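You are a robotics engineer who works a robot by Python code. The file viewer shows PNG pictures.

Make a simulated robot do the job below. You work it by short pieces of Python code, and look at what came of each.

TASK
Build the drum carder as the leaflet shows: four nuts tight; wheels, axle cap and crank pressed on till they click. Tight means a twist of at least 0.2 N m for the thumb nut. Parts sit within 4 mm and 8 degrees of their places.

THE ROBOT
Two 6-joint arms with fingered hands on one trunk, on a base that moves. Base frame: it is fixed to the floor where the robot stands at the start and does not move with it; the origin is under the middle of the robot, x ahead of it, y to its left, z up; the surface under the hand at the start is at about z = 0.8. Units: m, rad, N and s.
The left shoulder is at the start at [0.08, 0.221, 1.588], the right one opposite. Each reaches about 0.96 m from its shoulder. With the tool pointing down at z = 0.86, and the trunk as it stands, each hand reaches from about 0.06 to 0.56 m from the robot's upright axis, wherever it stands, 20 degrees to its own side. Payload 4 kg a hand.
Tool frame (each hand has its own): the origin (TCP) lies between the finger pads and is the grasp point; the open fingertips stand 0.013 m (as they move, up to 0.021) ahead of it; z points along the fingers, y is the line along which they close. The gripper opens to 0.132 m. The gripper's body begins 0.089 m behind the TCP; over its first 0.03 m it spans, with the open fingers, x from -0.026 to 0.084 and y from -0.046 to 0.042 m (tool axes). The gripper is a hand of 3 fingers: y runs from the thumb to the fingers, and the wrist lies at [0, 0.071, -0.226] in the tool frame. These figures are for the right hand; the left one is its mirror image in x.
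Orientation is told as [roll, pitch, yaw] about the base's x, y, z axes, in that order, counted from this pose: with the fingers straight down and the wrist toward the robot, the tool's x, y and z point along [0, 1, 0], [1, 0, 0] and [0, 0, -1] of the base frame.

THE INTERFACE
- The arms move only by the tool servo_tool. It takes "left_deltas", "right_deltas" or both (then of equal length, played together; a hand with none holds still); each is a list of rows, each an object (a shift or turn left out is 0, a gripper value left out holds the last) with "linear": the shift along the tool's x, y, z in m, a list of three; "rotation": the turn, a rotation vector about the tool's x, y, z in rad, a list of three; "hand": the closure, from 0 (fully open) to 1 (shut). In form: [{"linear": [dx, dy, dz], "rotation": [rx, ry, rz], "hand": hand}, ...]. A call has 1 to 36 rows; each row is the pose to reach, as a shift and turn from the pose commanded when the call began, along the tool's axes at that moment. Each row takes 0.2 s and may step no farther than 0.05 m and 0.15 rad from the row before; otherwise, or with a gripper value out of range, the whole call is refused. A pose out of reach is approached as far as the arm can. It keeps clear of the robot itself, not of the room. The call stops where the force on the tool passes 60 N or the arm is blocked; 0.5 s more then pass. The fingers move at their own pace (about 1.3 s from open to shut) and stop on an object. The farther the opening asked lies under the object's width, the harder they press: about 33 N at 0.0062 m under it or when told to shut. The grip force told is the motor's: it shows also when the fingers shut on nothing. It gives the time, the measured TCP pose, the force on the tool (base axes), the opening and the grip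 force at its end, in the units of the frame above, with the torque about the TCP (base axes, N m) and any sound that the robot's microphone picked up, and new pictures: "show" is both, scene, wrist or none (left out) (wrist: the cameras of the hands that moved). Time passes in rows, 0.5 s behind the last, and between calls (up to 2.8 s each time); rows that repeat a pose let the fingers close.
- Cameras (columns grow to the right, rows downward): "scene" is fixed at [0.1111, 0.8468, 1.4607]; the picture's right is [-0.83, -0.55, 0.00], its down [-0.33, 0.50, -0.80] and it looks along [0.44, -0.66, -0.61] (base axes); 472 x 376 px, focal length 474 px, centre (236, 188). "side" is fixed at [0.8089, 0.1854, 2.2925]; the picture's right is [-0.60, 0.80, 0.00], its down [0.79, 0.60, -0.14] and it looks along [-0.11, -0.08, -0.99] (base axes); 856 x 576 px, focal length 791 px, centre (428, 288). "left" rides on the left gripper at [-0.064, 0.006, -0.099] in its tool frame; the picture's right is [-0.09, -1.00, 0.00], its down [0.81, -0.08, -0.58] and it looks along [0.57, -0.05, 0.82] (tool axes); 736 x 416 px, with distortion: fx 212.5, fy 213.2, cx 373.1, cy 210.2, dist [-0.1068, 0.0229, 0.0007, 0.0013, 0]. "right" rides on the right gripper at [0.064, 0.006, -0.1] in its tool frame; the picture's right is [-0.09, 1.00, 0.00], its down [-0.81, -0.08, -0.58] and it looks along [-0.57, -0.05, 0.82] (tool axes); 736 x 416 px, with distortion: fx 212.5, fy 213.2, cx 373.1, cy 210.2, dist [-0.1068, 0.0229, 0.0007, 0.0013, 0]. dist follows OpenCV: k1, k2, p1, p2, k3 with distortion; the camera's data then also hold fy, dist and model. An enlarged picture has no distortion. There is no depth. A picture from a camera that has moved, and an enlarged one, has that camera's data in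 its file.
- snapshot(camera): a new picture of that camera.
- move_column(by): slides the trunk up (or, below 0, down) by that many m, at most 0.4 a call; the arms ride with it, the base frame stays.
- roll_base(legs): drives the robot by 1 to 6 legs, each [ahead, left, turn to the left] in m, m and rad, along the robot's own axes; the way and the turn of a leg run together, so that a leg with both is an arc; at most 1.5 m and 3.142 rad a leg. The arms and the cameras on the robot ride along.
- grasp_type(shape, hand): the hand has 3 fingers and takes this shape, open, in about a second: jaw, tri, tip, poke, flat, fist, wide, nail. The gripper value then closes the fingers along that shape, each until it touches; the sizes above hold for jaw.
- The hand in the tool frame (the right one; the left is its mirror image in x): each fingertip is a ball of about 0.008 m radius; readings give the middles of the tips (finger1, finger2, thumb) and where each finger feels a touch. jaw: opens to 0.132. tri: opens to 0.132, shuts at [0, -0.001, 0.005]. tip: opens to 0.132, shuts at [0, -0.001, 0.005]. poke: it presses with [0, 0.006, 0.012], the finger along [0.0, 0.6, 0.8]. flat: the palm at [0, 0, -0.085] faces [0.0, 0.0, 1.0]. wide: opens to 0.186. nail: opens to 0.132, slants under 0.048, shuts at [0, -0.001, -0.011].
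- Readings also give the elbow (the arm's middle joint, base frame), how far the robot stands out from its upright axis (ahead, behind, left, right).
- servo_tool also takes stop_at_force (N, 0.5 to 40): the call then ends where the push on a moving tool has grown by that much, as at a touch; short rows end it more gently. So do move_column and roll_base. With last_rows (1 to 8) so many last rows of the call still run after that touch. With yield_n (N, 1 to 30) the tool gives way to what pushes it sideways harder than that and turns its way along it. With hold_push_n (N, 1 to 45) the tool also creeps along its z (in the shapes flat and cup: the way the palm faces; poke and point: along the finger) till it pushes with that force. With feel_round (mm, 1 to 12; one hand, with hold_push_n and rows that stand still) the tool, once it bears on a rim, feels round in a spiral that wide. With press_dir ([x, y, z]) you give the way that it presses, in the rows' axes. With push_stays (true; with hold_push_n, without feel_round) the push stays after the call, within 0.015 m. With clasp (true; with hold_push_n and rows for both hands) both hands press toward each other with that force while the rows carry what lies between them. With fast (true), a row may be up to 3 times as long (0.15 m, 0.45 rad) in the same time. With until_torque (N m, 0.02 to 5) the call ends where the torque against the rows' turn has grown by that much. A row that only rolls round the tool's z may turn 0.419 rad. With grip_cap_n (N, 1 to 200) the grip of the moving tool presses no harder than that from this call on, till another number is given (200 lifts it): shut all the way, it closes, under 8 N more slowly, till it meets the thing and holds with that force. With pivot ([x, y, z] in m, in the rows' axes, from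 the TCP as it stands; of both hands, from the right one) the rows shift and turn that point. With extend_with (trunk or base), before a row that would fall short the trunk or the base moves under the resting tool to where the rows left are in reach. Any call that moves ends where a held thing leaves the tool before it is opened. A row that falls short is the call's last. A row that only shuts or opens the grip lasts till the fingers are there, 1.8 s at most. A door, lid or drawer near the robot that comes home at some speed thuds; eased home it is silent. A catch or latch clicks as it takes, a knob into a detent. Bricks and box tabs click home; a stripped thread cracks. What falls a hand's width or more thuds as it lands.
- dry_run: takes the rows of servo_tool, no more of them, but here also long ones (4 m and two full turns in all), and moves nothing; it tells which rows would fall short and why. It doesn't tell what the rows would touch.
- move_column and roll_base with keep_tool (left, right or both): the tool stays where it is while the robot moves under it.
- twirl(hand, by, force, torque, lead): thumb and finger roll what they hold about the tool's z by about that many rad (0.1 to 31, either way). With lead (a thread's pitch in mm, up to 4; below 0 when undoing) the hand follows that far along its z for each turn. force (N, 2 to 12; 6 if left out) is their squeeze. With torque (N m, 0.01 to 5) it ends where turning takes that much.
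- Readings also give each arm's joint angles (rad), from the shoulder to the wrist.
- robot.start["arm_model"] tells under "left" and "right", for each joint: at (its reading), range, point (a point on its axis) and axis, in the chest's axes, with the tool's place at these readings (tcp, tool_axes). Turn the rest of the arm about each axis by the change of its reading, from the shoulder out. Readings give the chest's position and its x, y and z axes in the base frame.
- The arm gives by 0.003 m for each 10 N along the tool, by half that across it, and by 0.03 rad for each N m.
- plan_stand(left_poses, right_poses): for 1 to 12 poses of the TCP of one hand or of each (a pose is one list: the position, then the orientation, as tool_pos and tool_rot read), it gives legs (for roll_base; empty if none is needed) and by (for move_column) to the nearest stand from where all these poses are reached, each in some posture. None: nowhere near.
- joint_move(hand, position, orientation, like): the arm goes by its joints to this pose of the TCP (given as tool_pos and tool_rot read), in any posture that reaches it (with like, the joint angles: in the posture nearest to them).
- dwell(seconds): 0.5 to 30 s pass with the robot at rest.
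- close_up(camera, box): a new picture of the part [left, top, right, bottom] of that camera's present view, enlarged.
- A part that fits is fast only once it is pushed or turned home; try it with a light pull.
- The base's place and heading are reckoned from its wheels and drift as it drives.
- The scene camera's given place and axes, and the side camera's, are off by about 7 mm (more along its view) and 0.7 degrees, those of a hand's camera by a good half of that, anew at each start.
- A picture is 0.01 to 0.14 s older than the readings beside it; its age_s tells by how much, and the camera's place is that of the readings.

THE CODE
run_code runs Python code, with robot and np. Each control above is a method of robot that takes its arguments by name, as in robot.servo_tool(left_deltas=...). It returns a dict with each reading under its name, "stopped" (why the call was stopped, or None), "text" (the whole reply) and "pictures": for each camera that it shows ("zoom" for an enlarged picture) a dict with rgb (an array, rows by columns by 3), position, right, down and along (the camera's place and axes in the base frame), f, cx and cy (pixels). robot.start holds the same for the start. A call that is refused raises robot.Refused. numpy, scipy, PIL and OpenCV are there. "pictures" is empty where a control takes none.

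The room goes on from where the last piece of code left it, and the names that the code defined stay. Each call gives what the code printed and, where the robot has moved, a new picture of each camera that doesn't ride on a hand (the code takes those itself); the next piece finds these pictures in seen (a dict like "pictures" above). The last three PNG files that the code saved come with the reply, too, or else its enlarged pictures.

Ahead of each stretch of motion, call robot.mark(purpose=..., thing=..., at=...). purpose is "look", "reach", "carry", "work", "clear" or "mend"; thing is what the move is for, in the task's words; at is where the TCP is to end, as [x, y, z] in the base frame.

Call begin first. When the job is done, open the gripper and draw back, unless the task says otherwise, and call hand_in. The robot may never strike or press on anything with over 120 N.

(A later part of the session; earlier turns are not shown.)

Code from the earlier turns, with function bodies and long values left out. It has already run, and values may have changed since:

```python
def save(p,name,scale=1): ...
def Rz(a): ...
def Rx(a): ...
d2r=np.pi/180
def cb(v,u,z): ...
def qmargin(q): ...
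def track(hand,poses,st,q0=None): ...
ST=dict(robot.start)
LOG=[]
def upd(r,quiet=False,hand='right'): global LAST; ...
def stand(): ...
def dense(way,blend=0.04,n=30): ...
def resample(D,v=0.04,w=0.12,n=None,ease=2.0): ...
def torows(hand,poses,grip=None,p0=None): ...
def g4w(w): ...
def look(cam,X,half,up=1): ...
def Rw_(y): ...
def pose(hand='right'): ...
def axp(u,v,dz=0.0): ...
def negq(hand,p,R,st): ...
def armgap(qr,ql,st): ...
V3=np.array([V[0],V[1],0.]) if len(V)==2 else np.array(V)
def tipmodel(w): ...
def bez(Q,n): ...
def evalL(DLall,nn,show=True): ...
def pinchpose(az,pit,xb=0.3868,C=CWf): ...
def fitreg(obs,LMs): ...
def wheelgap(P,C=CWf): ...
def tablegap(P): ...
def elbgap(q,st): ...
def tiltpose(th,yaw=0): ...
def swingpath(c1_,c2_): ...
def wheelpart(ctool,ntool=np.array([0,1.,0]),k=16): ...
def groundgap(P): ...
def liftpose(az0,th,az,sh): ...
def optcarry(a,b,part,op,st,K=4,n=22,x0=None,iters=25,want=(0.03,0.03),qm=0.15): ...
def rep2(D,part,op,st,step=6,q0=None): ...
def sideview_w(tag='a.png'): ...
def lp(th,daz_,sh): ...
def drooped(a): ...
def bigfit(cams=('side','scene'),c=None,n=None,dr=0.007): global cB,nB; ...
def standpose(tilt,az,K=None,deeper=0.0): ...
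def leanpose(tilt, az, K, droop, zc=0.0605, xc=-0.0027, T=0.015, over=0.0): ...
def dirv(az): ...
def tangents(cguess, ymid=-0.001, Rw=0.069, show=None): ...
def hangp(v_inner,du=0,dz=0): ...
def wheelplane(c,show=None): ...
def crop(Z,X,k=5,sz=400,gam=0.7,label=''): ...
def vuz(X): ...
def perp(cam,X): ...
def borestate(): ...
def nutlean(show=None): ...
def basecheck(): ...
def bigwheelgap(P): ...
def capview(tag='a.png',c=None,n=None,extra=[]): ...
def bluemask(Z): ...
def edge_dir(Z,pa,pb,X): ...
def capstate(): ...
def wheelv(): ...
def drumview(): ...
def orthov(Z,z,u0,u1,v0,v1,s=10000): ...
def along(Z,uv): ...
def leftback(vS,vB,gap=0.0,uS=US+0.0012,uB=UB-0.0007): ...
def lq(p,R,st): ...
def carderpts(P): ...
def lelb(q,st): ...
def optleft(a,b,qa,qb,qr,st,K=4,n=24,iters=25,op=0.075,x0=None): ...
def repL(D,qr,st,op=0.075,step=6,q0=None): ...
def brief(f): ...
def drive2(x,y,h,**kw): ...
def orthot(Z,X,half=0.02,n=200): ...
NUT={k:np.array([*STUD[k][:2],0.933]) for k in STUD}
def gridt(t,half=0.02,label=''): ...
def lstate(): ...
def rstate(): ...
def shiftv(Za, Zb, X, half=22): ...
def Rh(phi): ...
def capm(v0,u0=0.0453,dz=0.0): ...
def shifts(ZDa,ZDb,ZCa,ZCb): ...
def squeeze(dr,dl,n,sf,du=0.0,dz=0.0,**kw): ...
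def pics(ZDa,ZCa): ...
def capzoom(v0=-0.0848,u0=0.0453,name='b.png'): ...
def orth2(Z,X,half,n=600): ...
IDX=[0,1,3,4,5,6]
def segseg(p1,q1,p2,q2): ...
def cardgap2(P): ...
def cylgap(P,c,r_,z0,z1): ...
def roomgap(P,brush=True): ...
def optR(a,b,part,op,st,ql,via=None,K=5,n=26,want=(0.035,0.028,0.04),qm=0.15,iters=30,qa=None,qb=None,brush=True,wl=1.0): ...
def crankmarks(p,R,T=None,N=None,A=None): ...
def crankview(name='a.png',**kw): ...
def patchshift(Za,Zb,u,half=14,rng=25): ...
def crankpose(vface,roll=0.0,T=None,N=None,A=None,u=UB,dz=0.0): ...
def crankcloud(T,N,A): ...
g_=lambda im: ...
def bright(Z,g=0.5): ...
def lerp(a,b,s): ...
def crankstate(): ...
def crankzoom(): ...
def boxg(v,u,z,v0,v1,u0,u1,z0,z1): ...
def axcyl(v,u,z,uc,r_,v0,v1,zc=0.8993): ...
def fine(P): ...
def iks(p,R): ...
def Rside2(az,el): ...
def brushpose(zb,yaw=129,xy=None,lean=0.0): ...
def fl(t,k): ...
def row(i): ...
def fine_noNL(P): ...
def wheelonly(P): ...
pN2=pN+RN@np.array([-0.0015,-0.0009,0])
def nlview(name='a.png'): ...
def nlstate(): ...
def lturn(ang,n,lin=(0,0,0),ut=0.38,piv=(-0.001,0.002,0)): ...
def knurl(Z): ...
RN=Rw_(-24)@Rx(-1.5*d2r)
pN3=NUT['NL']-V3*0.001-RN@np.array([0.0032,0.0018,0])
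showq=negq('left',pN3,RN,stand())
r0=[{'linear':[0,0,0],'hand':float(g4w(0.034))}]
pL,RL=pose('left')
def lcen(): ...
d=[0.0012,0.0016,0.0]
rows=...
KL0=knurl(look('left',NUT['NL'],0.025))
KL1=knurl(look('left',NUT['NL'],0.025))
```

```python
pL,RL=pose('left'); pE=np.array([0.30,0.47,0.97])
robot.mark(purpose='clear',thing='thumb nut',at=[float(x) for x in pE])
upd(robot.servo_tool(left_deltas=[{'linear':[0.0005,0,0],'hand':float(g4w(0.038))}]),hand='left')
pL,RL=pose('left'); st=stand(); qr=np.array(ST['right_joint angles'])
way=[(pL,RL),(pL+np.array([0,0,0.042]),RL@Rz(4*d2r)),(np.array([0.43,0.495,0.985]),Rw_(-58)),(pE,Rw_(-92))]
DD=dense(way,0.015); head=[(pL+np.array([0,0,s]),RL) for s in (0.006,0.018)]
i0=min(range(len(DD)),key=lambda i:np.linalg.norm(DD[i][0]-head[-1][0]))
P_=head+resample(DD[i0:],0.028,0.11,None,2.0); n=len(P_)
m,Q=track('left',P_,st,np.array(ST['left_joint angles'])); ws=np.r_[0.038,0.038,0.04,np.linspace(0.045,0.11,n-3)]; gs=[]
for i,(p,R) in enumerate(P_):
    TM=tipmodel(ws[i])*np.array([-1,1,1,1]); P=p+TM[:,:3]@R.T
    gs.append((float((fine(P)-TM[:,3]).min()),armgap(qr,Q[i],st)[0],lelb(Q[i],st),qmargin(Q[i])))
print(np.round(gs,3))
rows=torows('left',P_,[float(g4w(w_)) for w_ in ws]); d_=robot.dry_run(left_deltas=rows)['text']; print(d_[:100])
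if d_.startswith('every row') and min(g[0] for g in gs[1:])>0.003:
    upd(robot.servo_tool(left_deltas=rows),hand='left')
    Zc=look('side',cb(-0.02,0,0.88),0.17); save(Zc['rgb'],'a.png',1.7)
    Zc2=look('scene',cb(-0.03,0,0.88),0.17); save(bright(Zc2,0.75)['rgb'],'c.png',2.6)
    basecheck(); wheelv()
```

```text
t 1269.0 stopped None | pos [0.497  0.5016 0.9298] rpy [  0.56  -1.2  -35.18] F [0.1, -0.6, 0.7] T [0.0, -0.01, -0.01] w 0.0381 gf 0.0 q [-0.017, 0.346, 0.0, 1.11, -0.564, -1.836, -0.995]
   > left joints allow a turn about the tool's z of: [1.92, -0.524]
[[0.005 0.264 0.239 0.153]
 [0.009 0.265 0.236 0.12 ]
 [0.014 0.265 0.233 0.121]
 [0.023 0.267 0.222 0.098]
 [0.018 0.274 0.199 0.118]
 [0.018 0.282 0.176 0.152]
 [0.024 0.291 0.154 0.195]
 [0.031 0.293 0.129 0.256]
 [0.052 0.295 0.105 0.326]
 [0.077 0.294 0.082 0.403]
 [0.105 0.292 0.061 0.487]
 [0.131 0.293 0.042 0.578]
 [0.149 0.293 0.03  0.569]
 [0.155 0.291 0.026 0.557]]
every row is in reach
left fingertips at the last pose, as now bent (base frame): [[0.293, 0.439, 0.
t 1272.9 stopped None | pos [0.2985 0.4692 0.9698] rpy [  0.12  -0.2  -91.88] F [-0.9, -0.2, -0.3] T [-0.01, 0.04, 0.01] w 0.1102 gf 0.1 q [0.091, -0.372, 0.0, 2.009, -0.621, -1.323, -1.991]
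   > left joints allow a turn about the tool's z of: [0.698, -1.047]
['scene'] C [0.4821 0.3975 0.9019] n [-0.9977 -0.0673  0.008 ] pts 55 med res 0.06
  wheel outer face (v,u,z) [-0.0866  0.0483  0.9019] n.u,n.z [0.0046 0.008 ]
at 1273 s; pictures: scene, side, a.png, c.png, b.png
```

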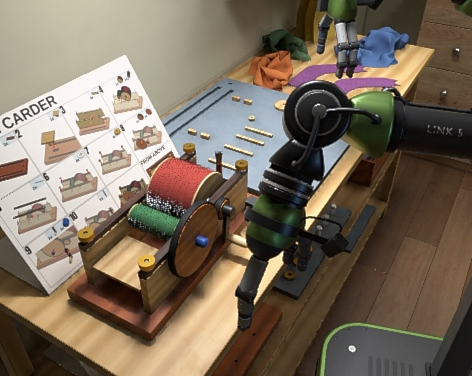

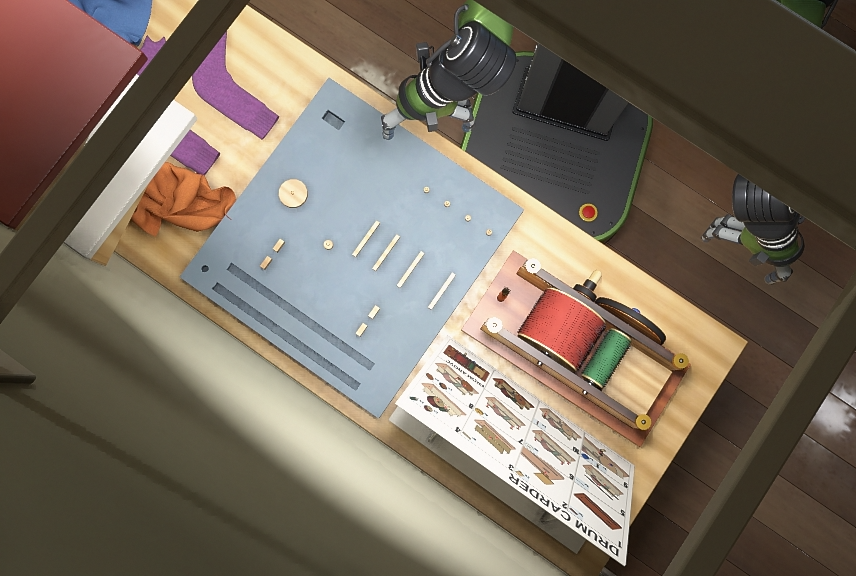

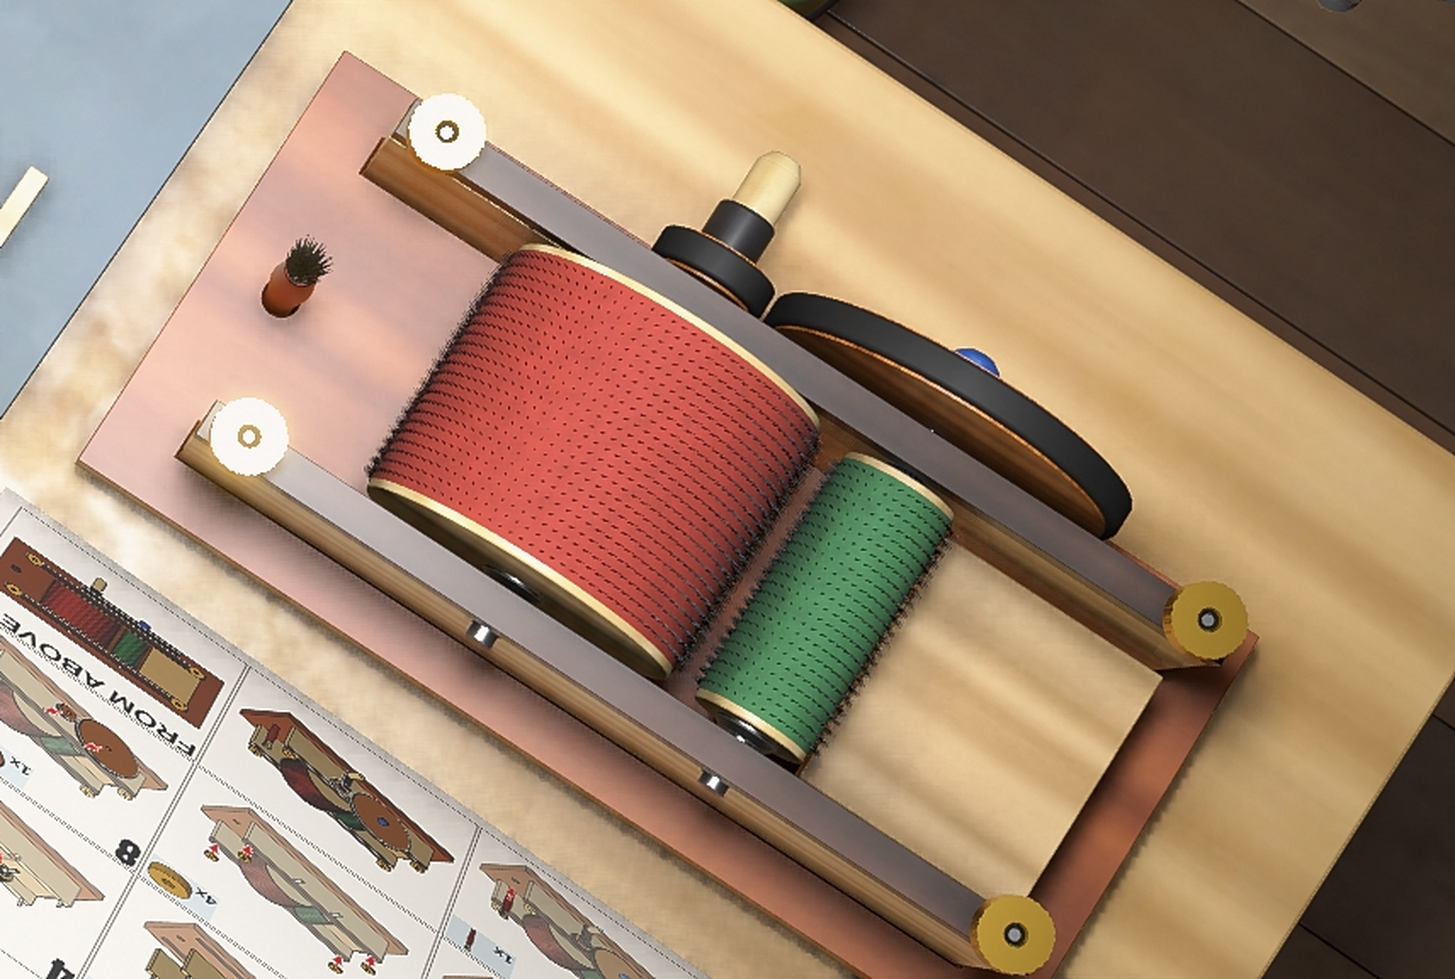

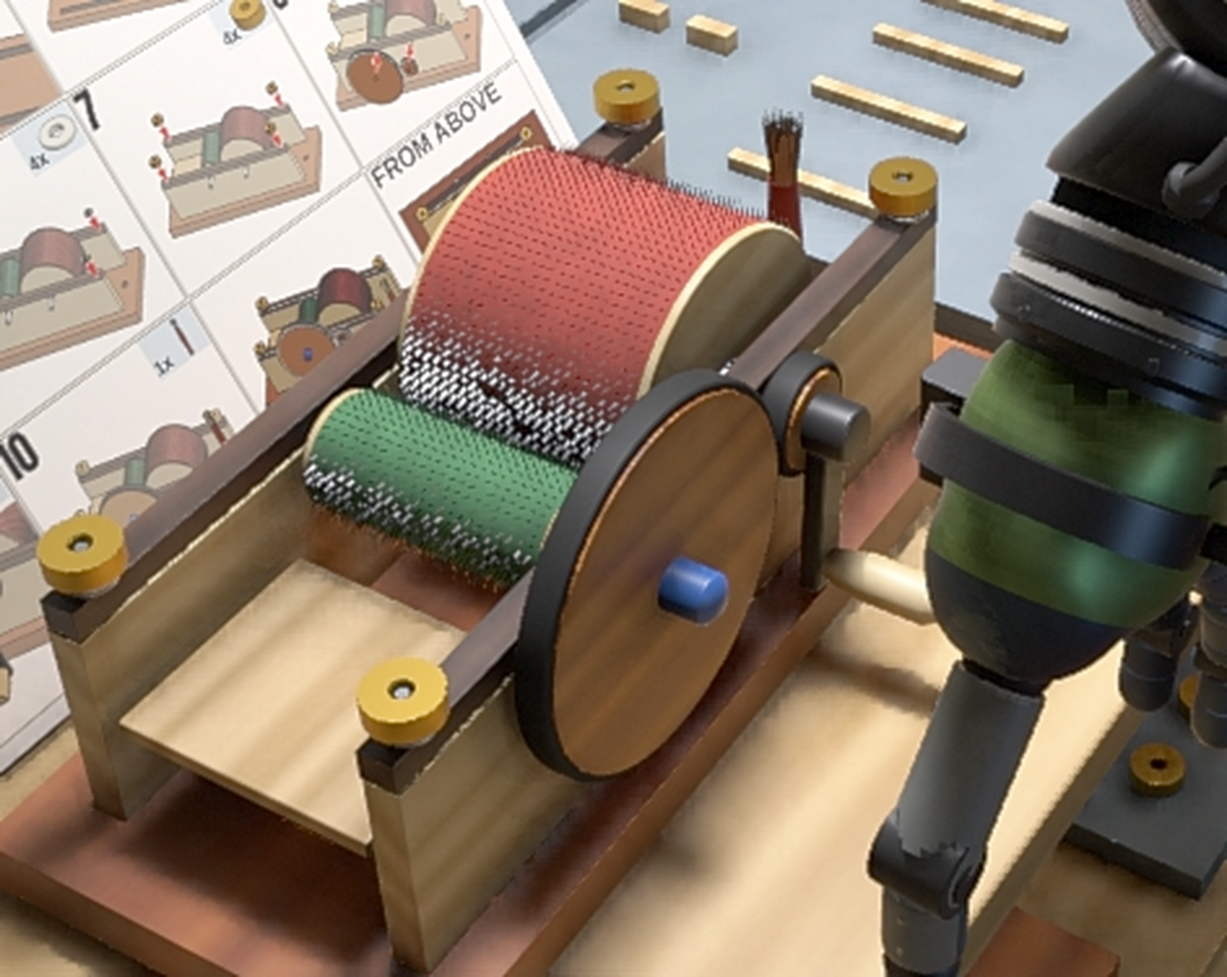

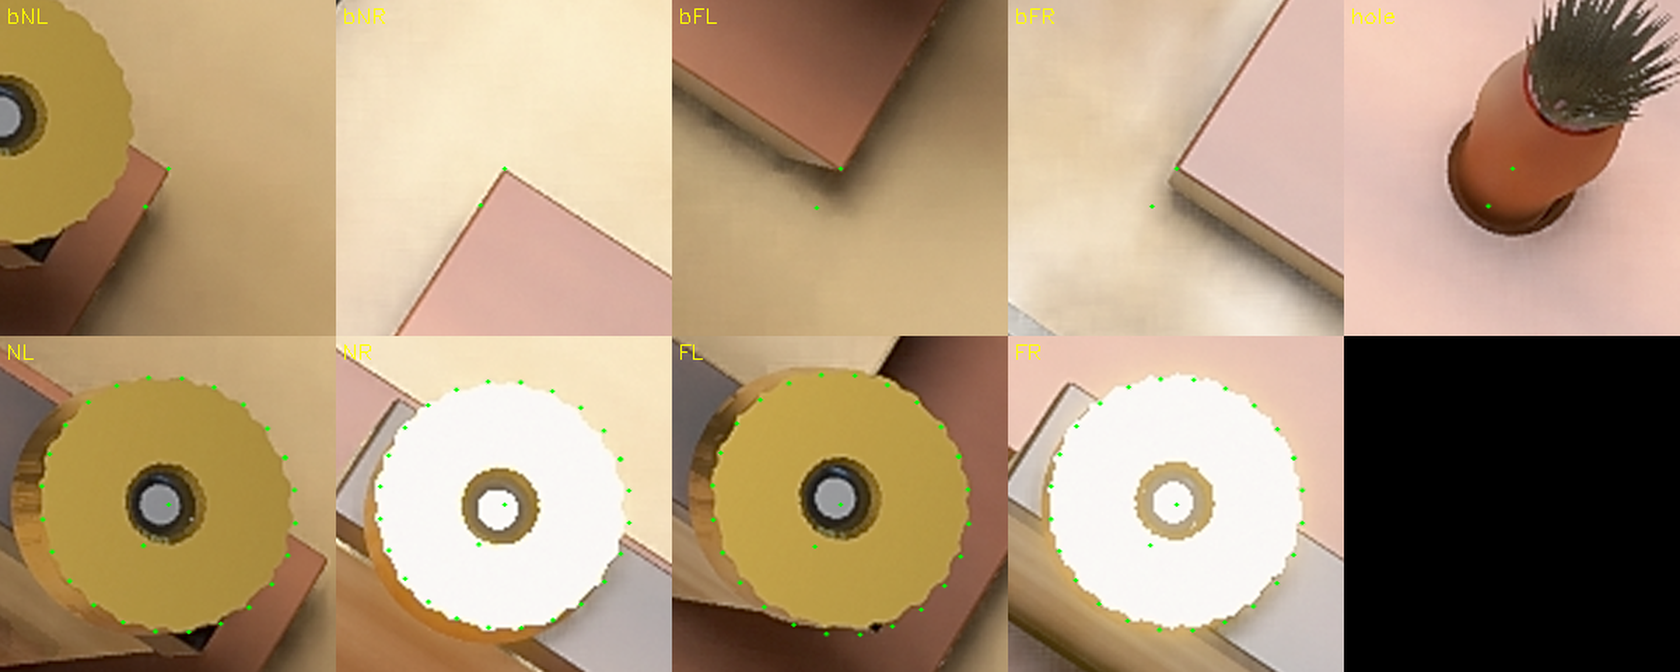

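```python
print([(fl(t,'time_s'),fl(t,'heard')) for t in LOG if fl(t,'heard')])
print(ST['time_s'],ST['left_grip_width'],ST['right_grip_width'],pose('left')[0].round(3),pose('right')[0].round(3))
Zs=look('scene',axp(0.0,-0.095),0.06); save(bright(Zs,0.7)['rgb'],'a.png',2.4)
```

```text
[('230.9', 'thud'), ('710.2', 'thud'), ('1047.1', 'snap'), ('1103.2', 'snap'), ('1146.7', 'pop'), ('1170.6', 'snap'), ('1180.2', 'snap'), ('1215.5', 'snap')]
1272.9 0.1102 0.1107 [0.298 0.469 0.97 ] [ 0.469 -0.071  1.064]
at 1273 s; pictures: a.png
```

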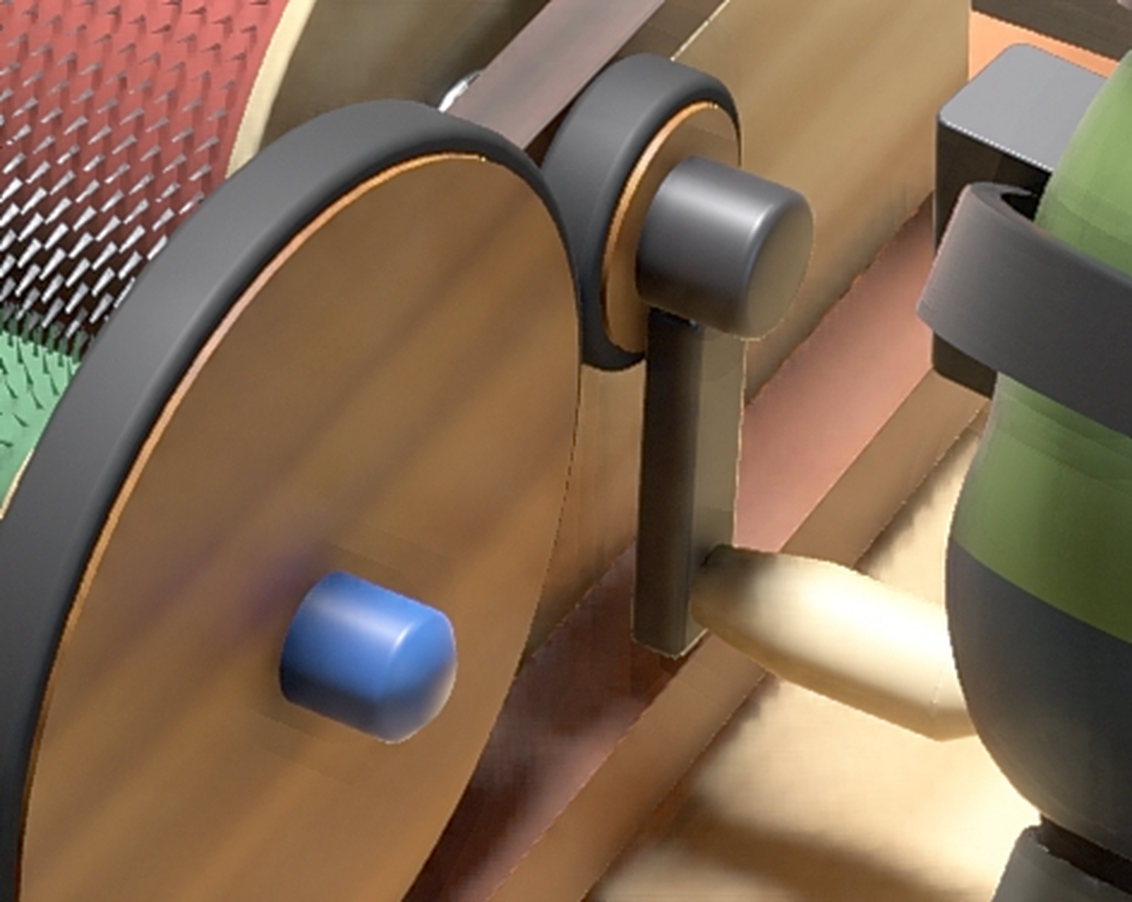

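Request:
hand_in()

```text
Handed in.
```

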